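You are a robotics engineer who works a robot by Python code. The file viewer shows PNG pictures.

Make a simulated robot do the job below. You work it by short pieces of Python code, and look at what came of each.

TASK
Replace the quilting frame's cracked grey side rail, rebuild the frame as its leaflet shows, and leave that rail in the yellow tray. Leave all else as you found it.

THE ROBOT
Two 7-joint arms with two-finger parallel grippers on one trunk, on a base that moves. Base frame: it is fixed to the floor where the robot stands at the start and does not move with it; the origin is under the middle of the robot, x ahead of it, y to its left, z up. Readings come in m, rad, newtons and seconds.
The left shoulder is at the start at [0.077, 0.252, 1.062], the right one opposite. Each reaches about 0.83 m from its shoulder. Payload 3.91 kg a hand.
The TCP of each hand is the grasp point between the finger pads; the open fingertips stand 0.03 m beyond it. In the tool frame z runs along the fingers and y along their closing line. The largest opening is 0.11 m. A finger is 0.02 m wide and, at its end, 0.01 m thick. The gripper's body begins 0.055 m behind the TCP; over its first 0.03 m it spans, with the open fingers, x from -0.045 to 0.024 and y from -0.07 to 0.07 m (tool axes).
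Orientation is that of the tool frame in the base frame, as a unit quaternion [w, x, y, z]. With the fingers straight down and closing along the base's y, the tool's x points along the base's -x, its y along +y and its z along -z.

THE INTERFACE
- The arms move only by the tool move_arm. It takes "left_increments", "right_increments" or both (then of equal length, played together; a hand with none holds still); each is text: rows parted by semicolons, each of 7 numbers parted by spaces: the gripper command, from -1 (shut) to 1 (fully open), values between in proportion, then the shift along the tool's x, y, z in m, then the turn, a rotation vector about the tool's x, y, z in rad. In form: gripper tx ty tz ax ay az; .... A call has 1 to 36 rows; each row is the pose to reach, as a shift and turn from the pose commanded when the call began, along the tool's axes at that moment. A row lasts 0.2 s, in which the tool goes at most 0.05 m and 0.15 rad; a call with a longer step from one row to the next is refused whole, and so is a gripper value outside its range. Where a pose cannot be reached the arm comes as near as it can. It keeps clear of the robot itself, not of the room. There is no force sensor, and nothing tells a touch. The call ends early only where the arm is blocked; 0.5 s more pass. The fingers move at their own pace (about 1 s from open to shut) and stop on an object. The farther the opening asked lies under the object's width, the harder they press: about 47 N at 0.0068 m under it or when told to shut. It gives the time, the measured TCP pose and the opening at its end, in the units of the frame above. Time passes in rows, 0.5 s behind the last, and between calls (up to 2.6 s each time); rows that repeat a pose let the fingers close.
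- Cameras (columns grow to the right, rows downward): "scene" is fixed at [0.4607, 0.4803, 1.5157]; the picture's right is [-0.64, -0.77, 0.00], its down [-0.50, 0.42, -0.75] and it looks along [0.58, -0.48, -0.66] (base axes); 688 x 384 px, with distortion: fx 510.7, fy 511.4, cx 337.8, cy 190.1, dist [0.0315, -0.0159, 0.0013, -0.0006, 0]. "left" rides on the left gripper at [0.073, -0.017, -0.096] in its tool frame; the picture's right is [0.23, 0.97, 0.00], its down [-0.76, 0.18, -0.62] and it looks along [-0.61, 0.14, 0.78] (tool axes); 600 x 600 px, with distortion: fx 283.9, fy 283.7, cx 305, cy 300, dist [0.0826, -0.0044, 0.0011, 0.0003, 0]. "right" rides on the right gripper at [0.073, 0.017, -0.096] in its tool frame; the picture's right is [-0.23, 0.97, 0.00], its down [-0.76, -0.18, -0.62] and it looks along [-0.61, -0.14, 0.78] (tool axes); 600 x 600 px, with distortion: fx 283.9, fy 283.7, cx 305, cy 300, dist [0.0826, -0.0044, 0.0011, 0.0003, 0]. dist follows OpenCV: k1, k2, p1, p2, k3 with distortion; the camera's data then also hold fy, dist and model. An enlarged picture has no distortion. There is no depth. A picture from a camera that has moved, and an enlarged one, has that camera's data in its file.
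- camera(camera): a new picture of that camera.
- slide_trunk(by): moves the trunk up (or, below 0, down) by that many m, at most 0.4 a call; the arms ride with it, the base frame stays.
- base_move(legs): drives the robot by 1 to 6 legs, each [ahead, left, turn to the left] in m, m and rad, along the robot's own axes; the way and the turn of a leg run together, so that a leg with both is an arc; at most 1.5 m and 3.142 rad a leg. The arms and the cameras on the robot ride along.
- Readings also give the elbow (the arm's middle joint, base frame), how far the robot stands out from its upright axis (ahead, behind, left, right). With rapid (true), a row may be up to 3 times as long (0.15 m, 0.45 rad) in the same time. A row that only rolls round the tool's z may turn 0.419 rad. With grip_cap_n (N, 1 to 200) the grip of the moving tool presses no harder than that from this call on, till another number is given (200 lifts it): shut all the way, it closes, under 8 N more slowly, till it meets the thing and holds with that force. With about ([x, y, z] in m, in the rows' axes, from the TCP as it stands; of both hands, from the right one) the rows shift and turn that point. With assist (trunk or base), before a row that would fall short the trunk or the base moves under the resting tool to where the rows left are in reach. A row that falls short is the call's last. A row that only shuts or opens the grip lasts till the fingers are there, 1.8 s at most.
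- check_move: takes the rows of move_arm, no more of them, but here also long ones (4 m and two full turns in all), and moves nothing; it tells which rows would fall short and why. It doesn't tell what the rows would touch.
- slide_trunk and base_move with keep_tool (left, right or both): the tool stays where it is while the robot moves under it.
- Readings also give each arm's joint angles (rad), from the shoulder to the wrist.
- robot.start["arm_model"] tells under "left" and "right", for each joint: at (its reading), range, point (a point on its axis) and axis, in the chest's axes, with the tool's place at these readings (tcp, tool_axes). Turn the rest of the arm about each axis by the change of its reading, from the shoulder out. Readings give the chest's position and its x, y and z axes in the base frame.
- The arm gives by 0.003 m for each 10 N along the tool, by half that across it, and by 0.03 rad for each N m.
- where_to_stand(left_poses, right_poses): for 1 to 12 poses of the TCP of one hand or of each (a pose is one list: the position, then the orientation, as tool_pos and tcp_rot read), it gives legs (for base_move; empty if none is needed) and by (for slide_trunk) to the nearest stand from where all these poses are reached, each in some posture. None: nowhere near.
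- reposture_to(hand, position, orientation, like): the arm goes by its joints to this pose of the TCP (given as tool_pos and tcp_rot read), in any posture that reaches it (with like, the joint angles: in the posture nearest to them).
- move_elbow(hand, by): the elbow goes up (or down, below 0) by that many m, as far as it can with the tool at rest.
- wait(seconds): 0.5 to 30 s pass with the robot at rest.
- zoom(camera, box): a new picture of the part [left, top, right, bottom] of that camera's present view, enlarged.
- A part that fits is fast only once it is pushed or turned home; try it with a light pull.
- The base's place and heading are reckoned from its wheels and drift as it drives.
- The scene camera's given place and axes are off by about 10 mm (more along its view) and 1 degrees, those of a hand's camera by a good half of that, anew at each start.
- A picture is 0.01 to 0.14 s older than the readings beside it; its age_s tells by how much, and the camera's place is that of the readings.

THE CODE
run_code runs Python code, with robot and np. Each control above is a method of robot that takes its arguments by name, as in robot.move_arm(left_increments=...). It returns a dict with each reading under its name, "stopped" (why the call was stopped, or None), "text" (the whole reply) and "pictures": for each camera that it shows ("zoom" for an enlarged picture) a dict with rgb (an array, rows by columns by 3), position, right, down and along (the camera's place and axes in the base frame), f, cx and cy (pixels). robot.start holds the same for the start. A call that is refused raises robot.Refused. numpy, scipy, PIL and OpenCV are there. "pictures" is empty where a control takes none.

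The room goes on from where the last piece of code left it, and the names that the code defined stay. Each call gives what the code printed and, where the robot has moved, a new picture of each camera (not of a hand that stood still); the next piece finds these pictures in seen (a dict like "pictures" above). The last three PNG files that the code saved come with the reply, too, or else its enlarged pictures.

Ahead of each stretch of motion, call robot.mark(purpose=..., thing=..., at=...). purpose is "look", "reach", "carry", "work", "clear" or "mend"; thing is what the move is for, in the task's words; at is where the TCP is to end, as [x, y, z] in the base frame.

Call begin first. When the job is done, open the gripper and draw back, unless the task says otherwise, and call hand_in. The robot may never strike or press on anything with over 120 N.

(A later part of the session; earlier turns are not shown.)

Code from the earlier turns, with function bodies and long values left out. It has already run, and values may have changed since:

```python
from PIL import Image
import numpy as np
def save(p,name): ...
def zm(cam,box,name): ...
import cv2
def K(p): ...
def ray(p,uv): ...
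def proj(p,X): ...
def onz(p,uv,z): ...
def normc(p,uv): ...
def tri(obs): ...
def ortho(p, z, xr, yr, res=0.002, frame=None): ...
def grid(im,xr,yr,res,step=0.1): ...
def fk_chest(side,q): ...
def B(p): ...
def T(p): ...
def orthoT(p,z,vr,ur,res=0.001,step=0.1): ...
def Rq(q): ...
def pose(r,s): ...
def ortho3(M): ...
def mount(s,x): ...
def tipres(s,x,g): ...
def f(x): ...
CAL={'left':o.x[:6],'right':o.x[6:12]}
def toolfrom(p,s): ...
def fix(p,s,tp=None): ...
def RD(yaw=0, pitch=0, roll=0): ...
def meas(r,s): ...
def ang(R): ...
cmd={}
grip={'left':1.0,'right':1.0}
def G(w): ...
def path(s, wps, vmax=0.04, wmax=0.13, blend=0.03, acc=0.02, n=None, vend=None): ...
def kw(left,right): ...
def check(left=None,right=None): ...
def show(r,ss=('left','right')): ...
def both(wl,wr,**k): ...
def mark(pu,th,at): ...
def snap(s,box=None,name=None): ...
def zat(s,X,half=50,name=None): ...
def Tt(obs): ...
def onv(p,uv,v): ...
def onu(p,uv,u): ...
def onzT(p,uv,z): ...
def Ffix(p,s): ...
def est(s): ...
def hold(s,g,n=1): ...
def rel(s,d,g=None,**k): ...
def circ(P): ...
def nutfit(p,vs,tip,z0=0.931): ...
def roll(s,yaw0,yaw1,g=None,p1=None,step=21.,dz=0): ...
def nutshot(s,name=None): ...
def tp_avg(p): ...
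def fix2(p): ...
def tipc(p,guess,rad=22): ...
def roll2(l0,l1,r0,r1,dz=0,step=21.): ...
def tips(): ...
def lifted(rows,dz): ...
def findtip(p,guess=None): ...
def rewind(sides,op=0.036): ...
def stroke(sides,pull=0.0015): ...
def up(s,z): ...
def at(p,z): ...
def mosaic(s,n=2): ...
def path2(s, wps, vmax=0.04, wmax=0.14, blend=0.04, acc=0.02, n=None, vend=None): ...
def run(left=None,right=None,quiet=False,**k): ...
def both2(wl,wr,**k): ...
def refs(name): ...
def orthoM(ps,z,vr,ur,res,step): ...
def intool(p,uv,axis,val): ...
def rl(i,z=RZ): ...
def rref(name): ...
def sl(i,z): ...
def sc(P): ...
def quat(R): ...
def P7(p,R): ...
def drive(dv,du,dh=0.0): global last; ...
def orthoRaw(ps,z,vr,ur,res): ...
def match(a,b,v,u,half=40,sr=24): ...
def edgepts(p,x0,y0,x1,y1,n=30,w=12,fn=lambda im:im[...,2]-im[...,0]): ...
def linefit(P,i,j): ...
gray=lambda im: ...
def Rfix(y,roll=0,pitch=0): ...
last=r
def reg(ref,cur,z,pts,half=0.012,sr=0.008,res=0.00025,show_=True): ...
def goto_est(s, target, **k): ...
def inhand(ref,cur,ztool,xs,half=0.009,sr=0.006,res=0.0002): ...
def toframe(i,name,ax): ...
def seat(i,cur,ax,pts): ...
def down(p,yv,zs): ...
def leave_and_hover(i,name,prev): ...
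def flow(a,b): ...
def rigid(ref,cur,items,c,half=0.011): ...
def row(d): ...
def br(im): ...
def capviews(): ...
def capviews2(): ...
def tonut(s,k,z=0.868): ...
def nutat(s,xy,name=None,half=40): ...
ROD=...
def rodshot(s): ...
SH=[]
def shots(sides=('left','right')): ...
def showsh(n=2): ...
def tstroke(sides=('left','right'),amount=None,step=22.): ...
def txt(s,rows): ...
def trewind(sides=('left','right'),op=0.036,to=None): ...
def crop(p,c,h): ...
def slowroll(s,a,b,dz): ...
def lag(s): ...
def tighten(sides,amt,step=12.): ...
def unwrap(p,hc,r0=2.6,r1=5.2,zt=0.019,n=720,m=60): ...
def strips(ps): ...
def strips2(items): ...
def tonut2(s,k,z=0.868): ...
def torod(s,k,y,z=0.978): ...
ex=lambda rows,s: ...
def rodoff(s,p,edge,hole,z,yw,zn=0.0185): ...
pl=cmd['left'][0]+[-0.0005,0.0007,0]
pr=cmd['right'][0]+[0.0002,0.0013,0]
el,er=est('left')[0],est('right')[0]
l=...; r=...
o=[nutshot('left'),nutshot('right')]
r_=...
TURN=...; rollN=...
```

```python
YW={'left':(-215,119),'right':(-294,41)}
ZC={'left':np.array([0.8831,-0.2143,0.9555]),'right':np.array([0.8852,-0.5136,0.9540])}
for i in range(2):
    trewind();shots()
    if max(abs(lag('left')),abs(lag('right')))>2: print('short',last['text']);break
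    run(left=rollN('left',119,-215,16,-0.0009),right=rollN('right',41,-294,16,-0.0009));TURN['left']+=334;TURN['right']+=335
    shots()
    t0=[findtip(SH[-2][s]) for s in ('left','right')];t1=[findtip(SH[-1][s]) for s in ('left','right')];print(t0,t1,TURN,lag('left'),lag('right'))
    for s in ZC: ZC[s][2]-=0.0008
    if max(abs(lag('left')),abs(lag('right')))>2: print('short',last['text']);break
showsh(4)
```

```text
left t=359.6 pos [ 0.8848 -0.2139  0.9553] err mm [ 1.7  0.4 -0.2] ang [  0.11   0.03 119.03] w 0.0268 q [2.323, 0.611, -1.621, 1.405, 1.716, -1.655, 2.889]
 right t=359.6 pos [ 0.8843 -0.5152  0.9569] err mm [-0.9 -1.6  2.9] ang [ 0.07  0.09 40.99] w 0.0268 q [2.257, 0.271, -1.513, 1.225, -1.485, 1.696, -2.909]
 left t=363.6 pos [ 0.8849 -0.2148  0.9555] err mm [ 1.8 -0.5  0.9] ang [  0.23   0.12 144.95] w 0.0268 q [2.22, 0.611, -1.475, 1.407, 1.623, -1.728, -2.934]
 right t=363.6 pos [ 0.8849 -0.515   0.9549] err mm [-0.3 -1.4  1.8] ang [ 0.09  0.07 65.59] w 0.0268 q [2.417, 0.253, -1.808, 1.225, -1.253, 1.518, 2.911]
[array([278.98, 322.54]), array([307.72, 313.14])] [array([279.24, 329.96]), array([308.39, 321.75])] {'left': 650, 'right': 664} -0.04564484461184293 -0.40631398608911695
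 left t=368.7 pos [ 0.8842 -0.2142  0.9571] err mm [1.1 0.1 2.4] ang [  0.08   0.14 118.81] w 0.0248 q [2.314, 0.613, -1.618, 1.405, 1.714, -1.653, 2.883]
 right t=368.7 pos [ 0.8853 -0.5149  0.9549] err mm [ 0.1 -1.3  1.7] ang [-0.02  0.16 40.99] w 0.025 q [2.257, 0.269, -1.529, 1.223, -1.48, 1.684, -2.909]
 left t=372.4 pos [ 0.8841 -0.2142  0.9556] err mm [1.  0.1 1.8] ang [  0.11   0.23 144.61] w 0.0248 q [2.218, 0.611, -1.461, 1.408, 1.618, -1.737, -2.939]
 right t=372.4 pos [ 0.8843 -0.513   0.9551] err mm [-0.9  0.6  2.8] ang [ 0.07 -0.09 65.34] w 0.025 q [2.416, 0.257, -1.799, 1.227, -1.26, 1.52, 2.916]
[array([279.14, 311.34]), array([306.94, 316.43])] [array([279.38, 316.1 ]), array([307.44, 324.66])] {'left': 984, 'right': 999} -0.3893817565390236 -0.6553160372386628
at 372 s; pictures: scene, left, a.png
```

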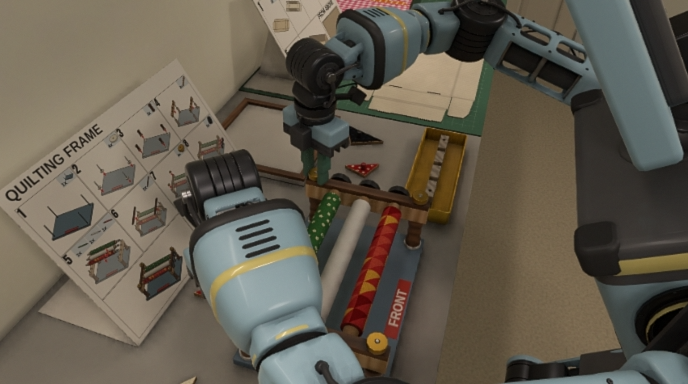

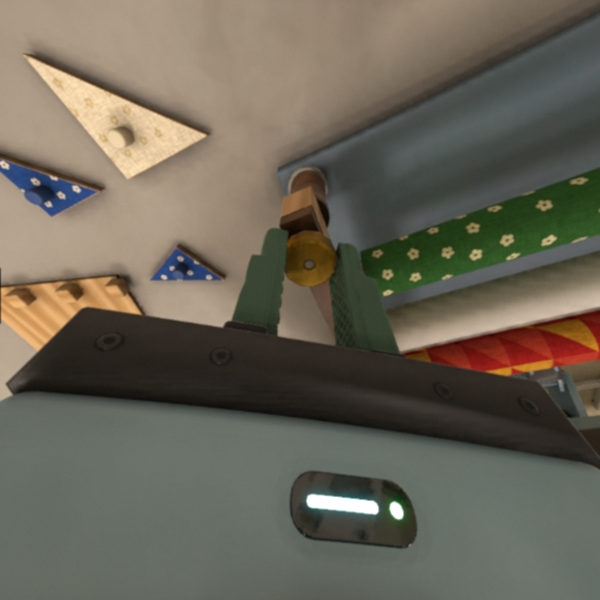

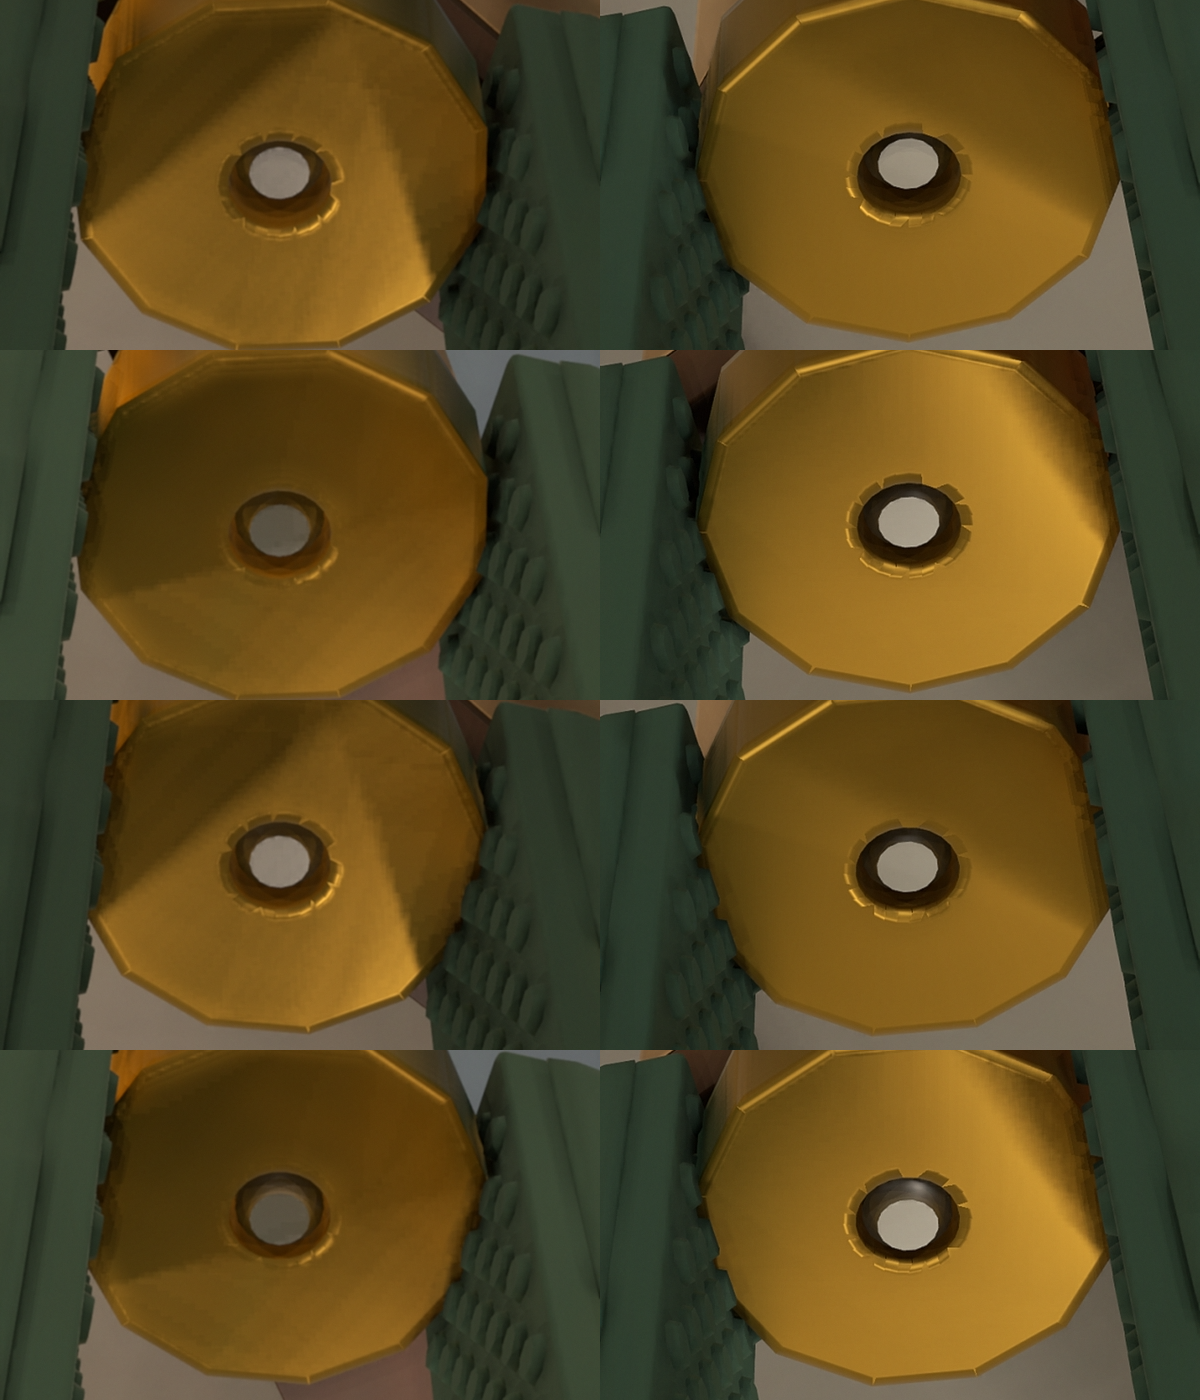

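```python
ZC['left'][2]=0.9535;ZC['right'][2]=0.9525
trewind();shots()
def slowroll(s,a,b,dz):
    st=[11]+[22.5]*11+[20,16,13,11,9,6,3];st=np.array(st,float);f_=np.cumsum(st)/st.sum();p0=cmd[s][0]
    return [(p0+[0,0,dz*t],RD(a+(b-a)*t),-1) for t in f_]
run(left=slowroll('left',119,-215,-0.0009),right=slowroll('right',41,-294,-0.0009));TURN['left']+=334;TURN['right']+=335
shots();showsh(2)
for d in SH[-2:]: print([findtip(d[s]) for s in d])
print(TURN,lag('left'),lag('right'))
def strips(ps,offs=None):
    out=[]
    for i,p in enumerate(ps):
        t=findtip(p);u=unwrap(p,(t[0]+0.5,t[1]-(11 if offs is None else offs[i])),n=1440,m=80).astype(np.float32)
        g=u.mean(2);g=g/ (cv2.GaussianBlur(g[-8:].mean(0)[None],(0,0),20)+1);out.append(np.clip((g-0.7)*430,0,255).astype(np.uint8));out.append(np.full((4,1440),255,np.uint8))
    im=np.vstack(out);im[:6,::120]=255
    return im
Image.fromarray(strips([SH[-2]['left'],SH[-1]['left'],SH[-2]['right'],SH[-1]['right']],[4,11,4,11])).save('b.png')
```

```text
left t=376.9 pos [ 0.8839 -0.2144  0.9523] err mm [ 0.8 -0.1 -1.2] ang [ -0.2   -0.17 119.03] w 0.0265 q [2.311, 0.613, -1.627, 1.412, 1.705, -1.644, 2.894]
 right t=376.9 pos [ 0.8845 -0.5134  0.9551] err mm [-0.7  0.2  2.6] ang [ 0.18 -0.14 40.99] w 0.0267 q [2.251, 0.272, -1.525, 1.227, -1.484, 1.681, -2.909]
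 left t=381.1 pos [ 0.884  -0.2134  0.9528] err mm [0.9 0.9 0.2] ang [ -0.23  -0.   145.87] w 0.025 q [2.22, 0.613, -1.473, 1.412, 1.616, -1.73, -2.916]
 right t=381.1 pos [ 0.8841 -0.5138  0.9527] err mm [-1.1 -0.2  1.1] ang [ 0.16 -0.01 66.72] w 0.0257 q [2.41, 0.258, -1.796, 1.227, -1.264, 1.524, 2.894]
[array([278.86, 341.73]), array([308.13, 326.23])]
[array([276.43, 322.72]), array([309.98, 338.36])]
{'left': 1318, 'right': 1334} 0.8708181042459273 0.723444826262039
at 381 s; pictures: scene, left, a.png, b.png
```

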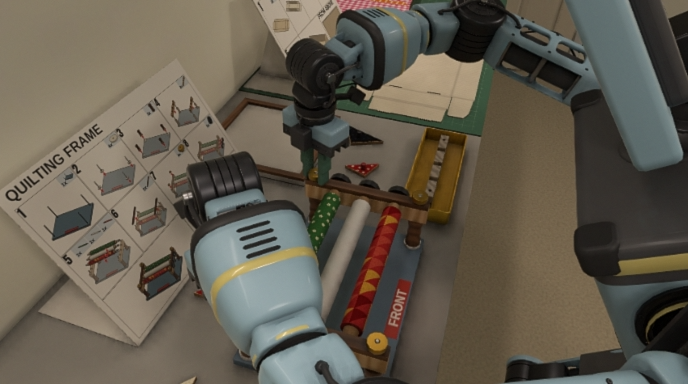

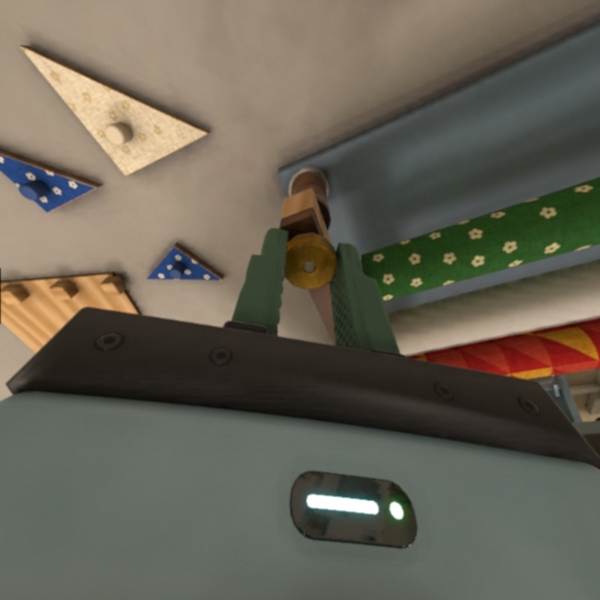

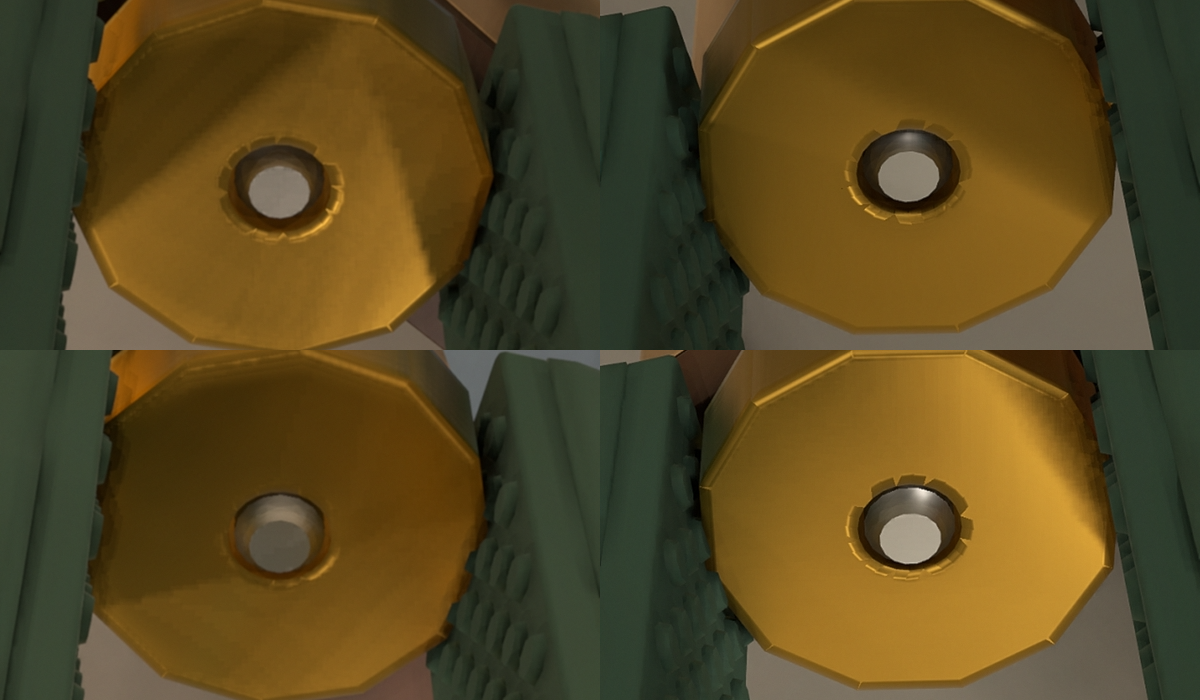

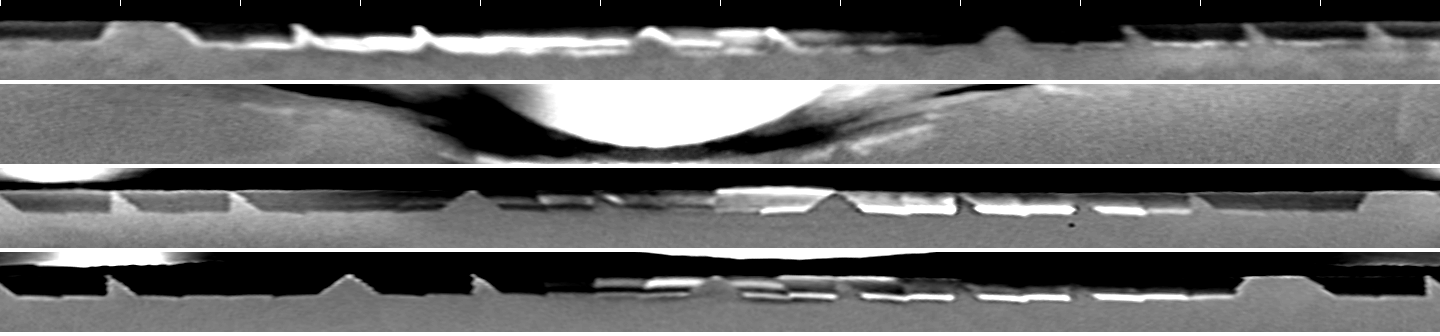

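```python
def strips3(items):
    out=[]
    for p,hc in items:
        u=unwrap(p,hc,n=1440,m=80).astype(np.float32)
        g=cv2.GaussianBlur(u.mean(2),(0,0),1.5);g=g/ (cv2.GaussianBlur(g[-8:].mean(0)[None],(0,0),20)+1);out.append(np.clip((g-0.85)*850,0,255).astype(np.uint8));out.append(np.full((4,1440),255,np.uint8))
    im=np.vstack(out);im[:6,::120]=255
    return im
Image.fromarray(strips3([(SH[-2]['left'],(280,338)),(SH[-1]['left'],(280,335)),(SH[-4]['left'],(280,316)),(SH[-3]['left'],(280,315))])).save('a.png')
Image.fromarray(br(np.hstack([crop(SH[-2]['left'],(280,336),100),crop(SH[-1]['left'],(280,336),100),crop(SH[-1]['right'],(310,328),100)]))).save('b.png')
```

```text
at 381 s; pictures: a.png, b.png
```

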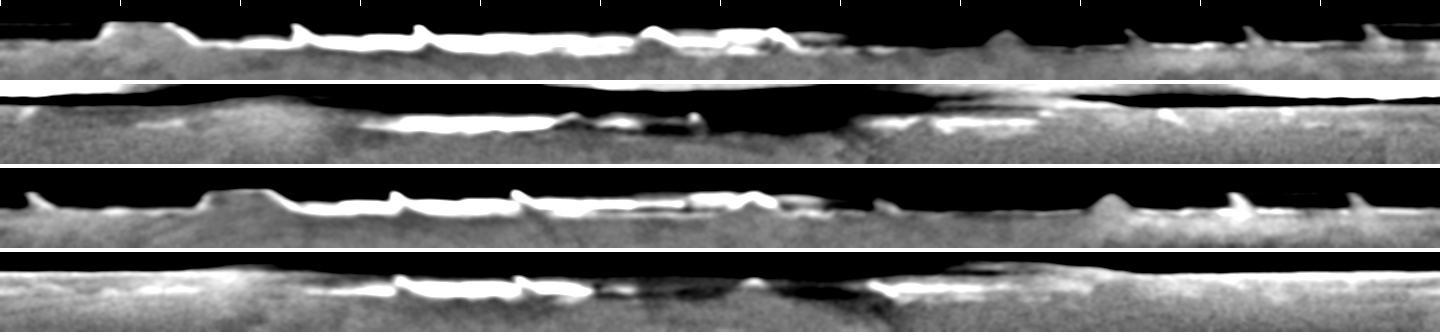

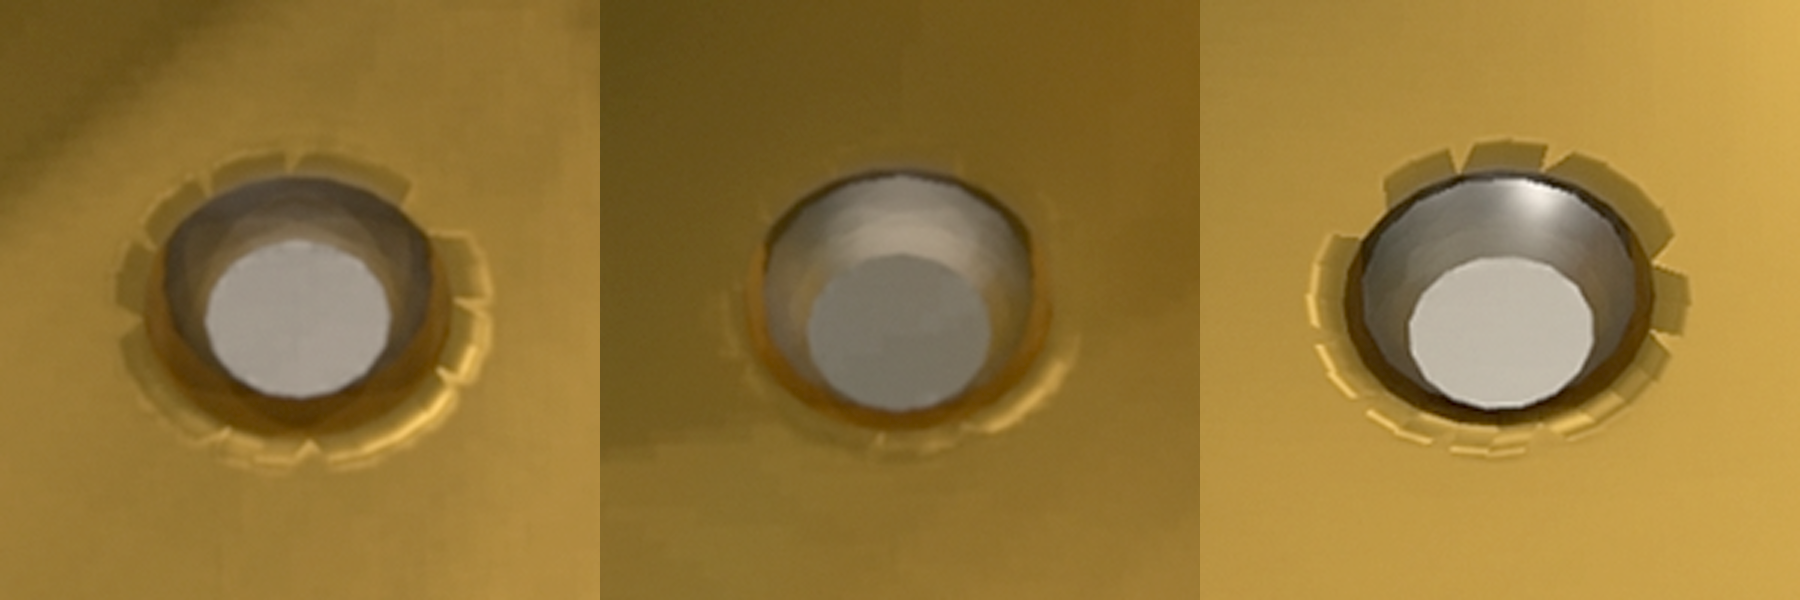

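```python
z0={s:est(s)[0][2] for s in ('left','right')}
run(left=[(up('left',0.9545),cmd['left'][1],-1),(up('left',0.9556),cmd['left'][1],-1)],right=[(up('right',0.9535),cmd['right'][1],-1),(up('right',0.9550),cmd['right'][1],-1)])
shots()
print(z0,{s:est(s)[0][2] for s in ('left','right')})
Image.fromarray(br(np.vstack([np.hstack([crop(d['left'],(280,336),100),crop(d['right'],(310,328),100)]) for d in SH[-2:]]))).save('b.png')
for s in ('left','right'): print(s,meas(robot.start,s) if 'left_tool_pos' in robot.start else robot.start.keys())
```

```text
left t=381.7 pos [ 0.8839 -0.2146  0.9528] err mm [ 0.8 -0.3 -2.8] ang [ -0.23  -0.   145.41] w 0.025 q [2.22, 0.613, -1.471, 1.414, 1.616, -1.73, -2.922]
 right t=381.7 pos [ 0.8841 -0.5141  0.9527] err mm [-1.1 -0.5 -2.3] ang [ 0.15 -0.18 66.49] w 0.0257 q [2.414, 0.26, -1.796, 1.23, -1.262, 1.524, 2.901]
{'left': np.float64(0.9530932370317948), 'right': np.float64(0.9530251541005801)} {'left': np.float64(0.9528526518242407), 'right': np.float64(0.95371920988687)}
left (array([ 0.4785, -0.1041,  1.038 ]), array([[-0.83  ,  0.5577, -0.0028],
       [ 0.5577,  0.83  , -0.0005],
       [ 0.002 , -0.002 , -1.    ]]))
right (array([ 0.3129, -0.4099,  1.1044]), array([[-0.83  ,  0.5577,  0.    ],
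       [ 0.5577,  0.83  ,  0.    ],
       [ 0.    ,  0.    , -1.    ]]))
at 382 s; pictures: scene, b.png
```

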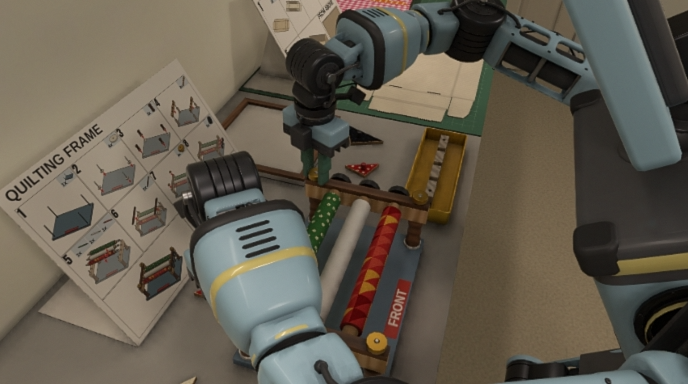

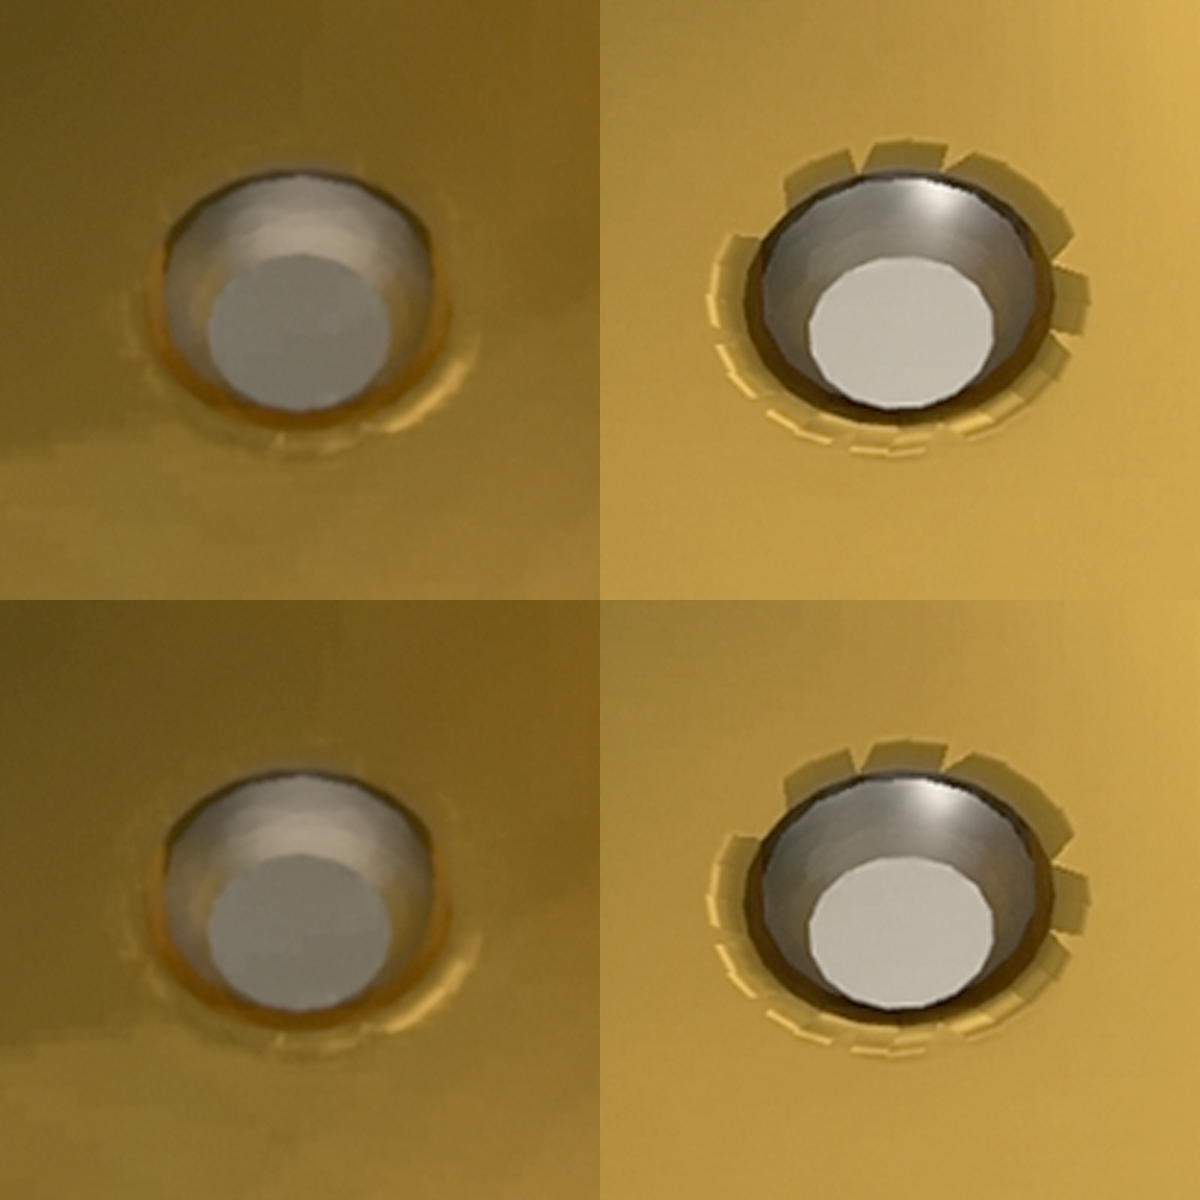

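```python
mark('clear','quilting frame',np.array([0.78,-0.05,1.05]))
run(left=[(up('left',0.9545),cmd['left'][1],G(0.036))],right=[(up('right',0.954),cmd['right'][1],G(0.036))],quiet=True)
wl=[(up('left',1.005),None,G(0.037)),(np.array([0.78,-0.04,1.05]),-130,G(0.08))]
wr=[(up('right',1.005),None,G(0.037)),(np.array([0.78,-0.70,1.05]),-209,G(0.08))]
l,r=both2(wl,wr,blend=0.025)
rr=check(l,r)
for a,b in zip(l,r): print(a[0].round(3),b[0].round(3),round(a[2],2))
if 'every row' in rr['text']: run(left=l,right=r)
c=robot.camera(camera='scene')['pictures']['scene']['rgb']
s0=robot.start['pictures']['scene']['rgb']
Image.fromarray(br(np.vstack([cv2.resize(x,(1376,768),interpolation=cv2.INTER_CUBIC) for x in (s0,c)]))).save('a.png')
```

```text
every row is in reach
[ 0.883 -0.214  0.966] [ 0.885 -0.514  0.965] -0.34
[ 0.882 -0.213  0.995] [ 0.884 -0.515  0.994] -0.33
[ 0.873 -0.198  1.009] [ 0.875 -0.531  1.009] -0.25
[ 0.864 -0.182  1.013] [ 0.866 -0.548  1.013] -0.18
[ 0.855 -0.167  1.017] [ 0.857 -0.564  1.017] -0.11
[ 0.846 -0.151  1.021] [ 0.847 -0.581  1.021] -0.04
[ 0.836 -0.135  1.025] [ 0.838 -0.598  1.025] 0.03
[ 0.827 -0.119  1.029] [ 0.828 -0.615  1.029] 0.1
[ 0.818 -0.104  1.034] [ 0.819 -0.632  1.034] 0.17
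[ 0.808 -0.088  1.038] [ 0.809 -0.649  1.038] 0.24
[ 0.799 -0.072  1.042] [ 0.8   -0.665  1.042] 0.31
[ 0.79  -0.057  1.046] [ 0.79  -0.682  1.046] 0.38
[ 0.783 -0.045  1.049] [ 0.783 -0.695  1.049] 0.43
[ 0.78 -0.04  1.05] [ 0.78 -0.7   1.05] 0.45
 left t=386.1 pos [ 0.7802 -0.0404  1.0503] err mm [ 0.2 -0.4  0.3] ang [   0.25   -0.07 -129.9 ] w 0.0801 q [2.506, 1.108, -1.534, 1.682, 1.791, -1.916, -1.637]
 right t=386.1 pos [ 0.7786 -0.6999  1.0513] err mm [-1.4  0.1  1.3] ang [  0.     0.11 150.69] w 0.0791 q [2.555, 0.862, -1.602, 1.747, -1.243, 1.803, 1.415]
at 386 s; pictures: scene, right, left, a.png
```

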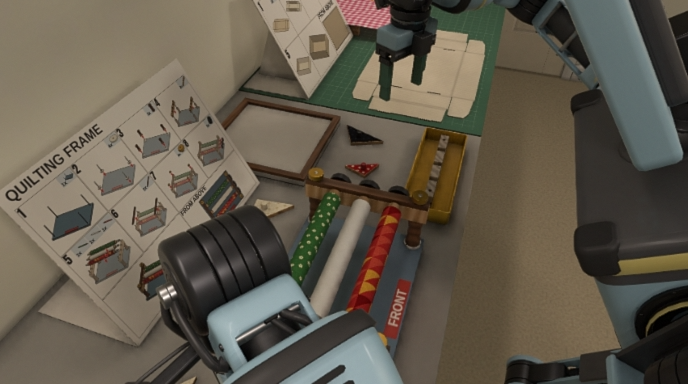

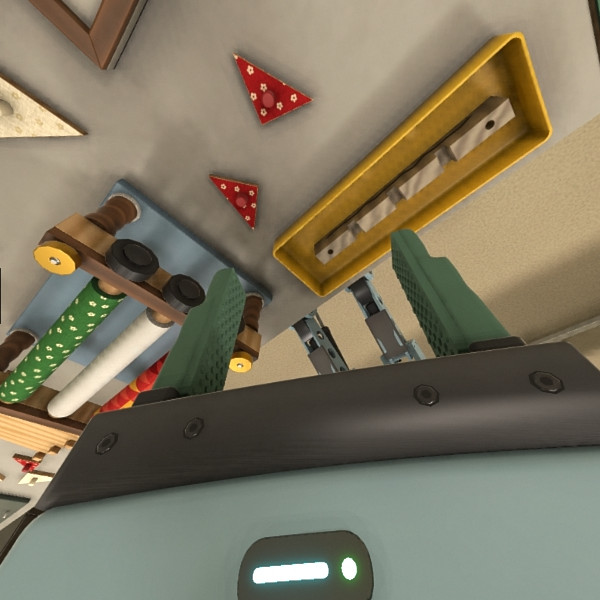

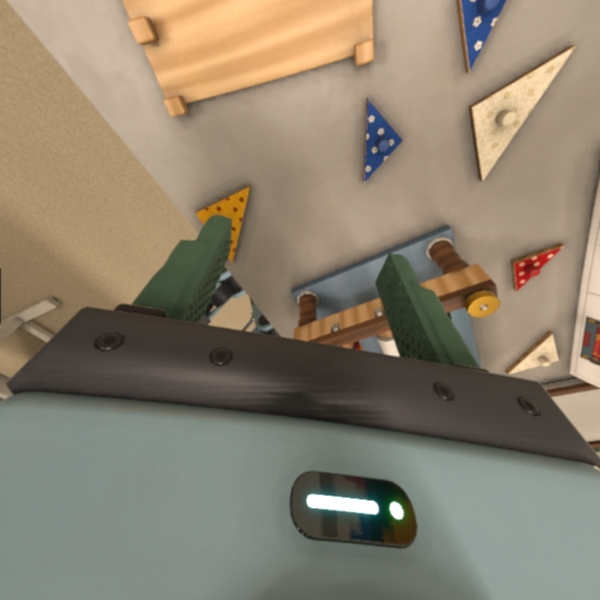

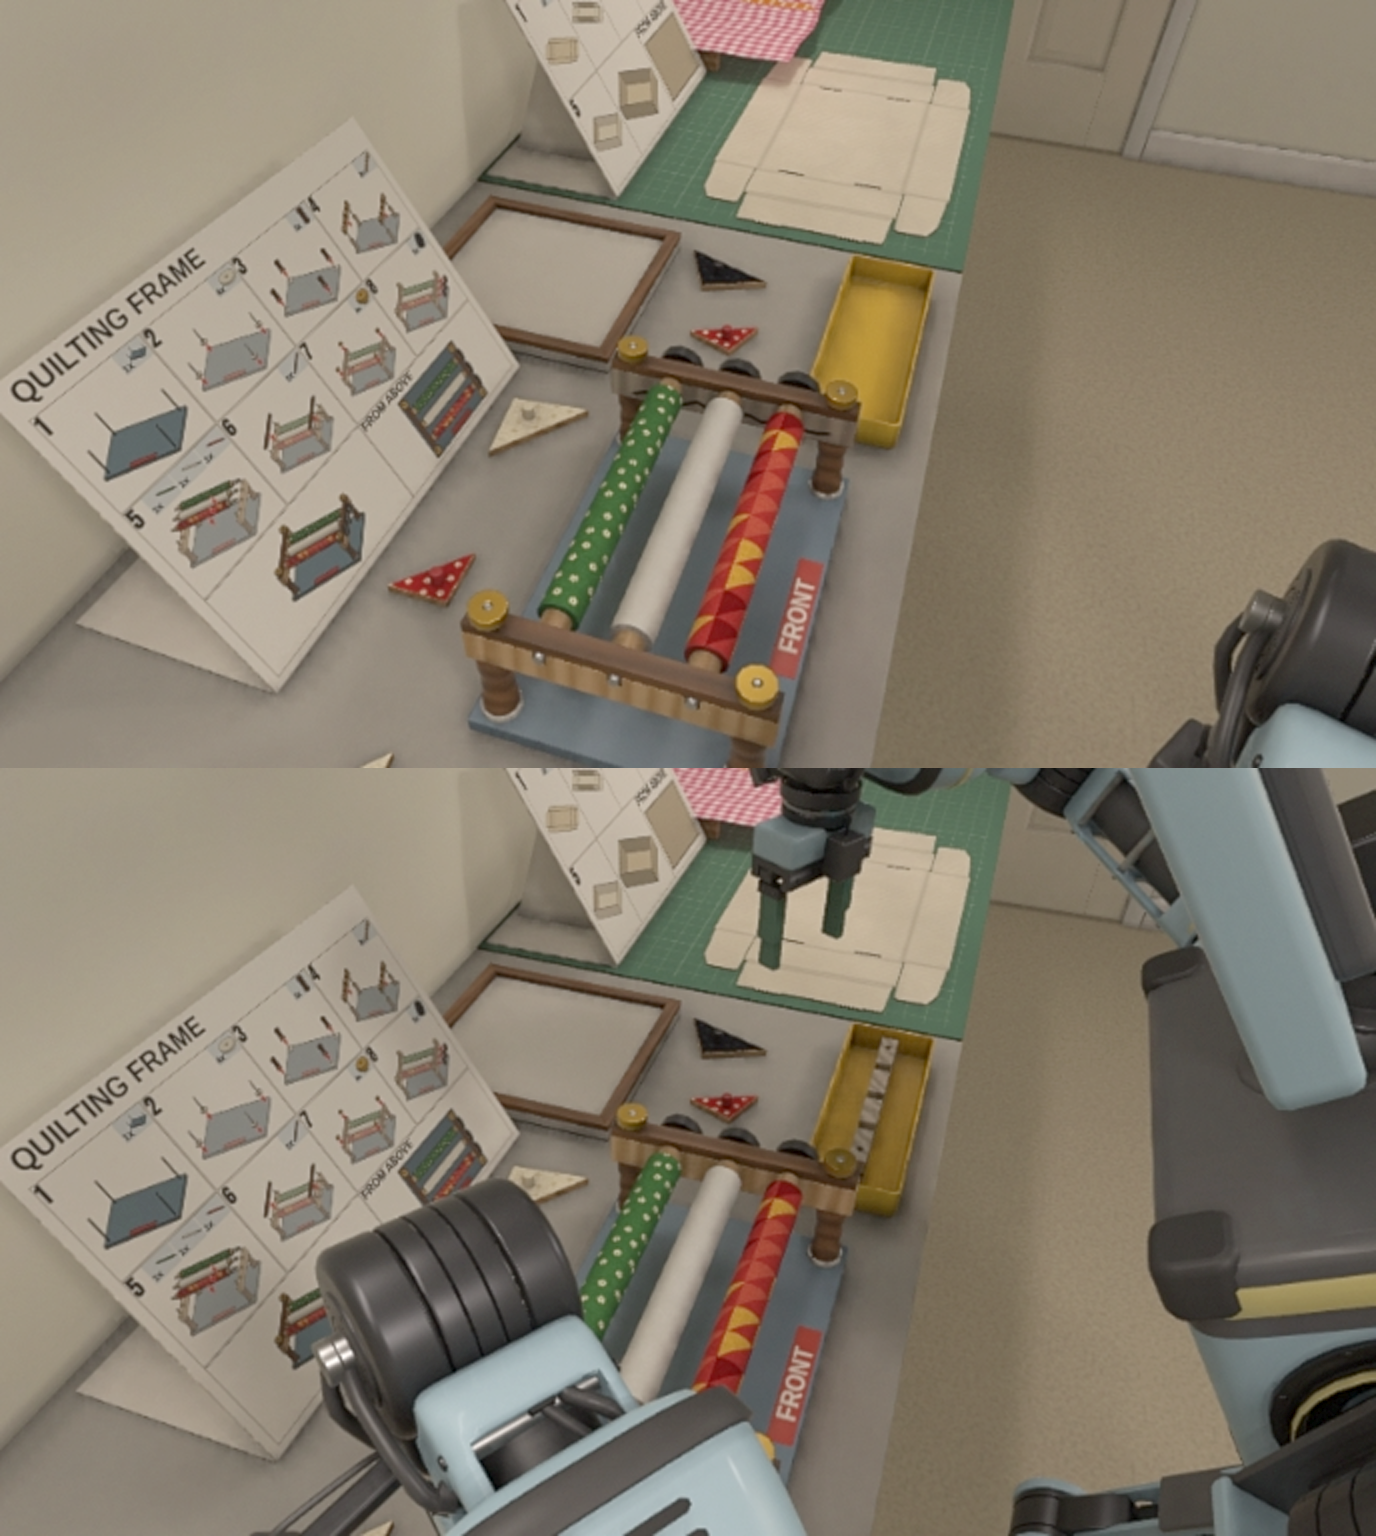

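```python
a=snap('right',[20,170,280,430]);b=snap('left',[280,160,520,400]);c=snap('right',[270,20,560,310])
Image.fromarray(br(np.hstack([a['rgb'],b['rgb'],c['rgb']]))).save('a.png')
z=robot.zoom(camera='scene',box=[295,160,440,250])['pictures']['zoom']['rgb'];z2=robot.zoom(camera='scene',box=[150,110,270,220])['pictures']['zoom']['rgb']
Image.fromarray(br(np.hstack([z,z2]))).resize((2064,573),Image.LANCZOS).save('b.png')
```

```text
at 386 s; pictures: a.png
```

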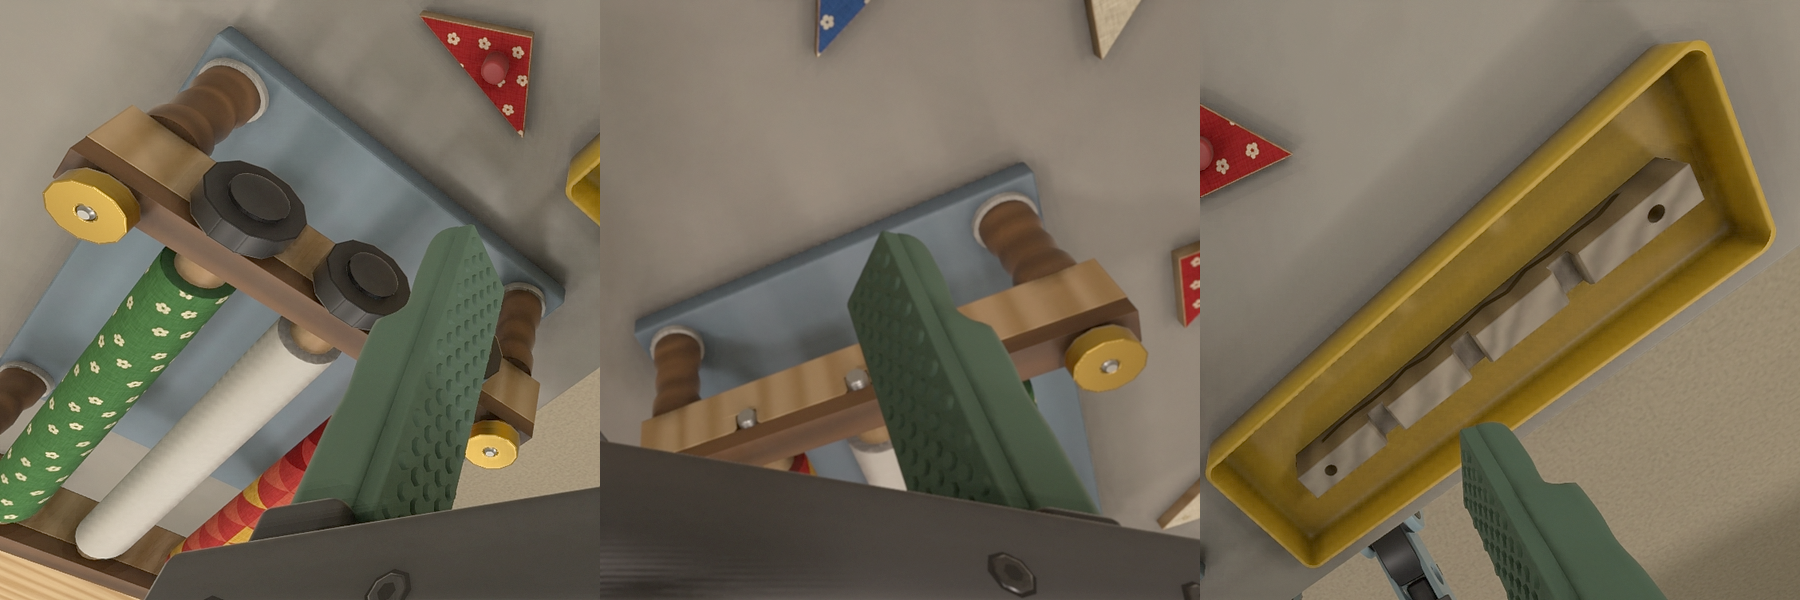

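```python
Image.fromarray(br(np.vstack([z,z2]))).save('final.png')
```

```text
at 386 s; pictures: final.png
```

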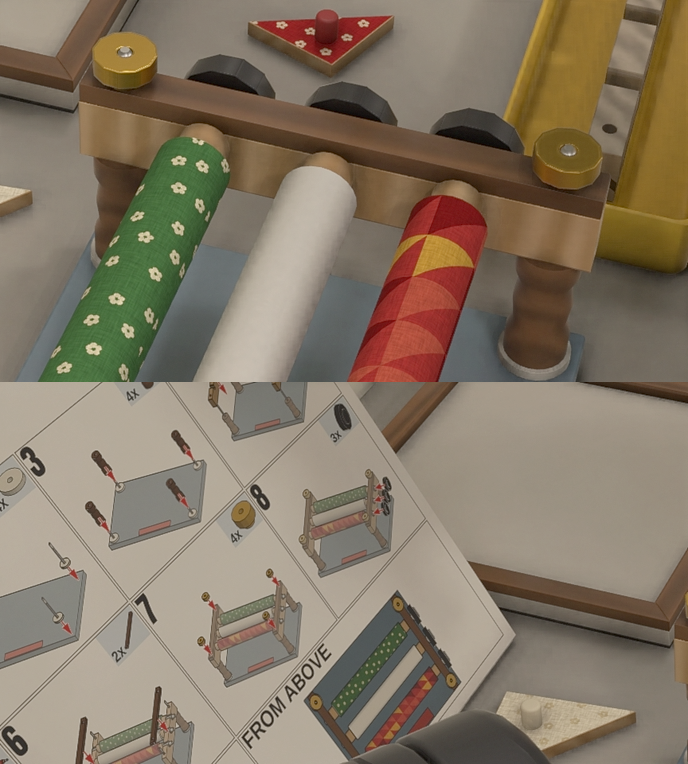

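Request:
hand_in()

```text
Handed in.
```

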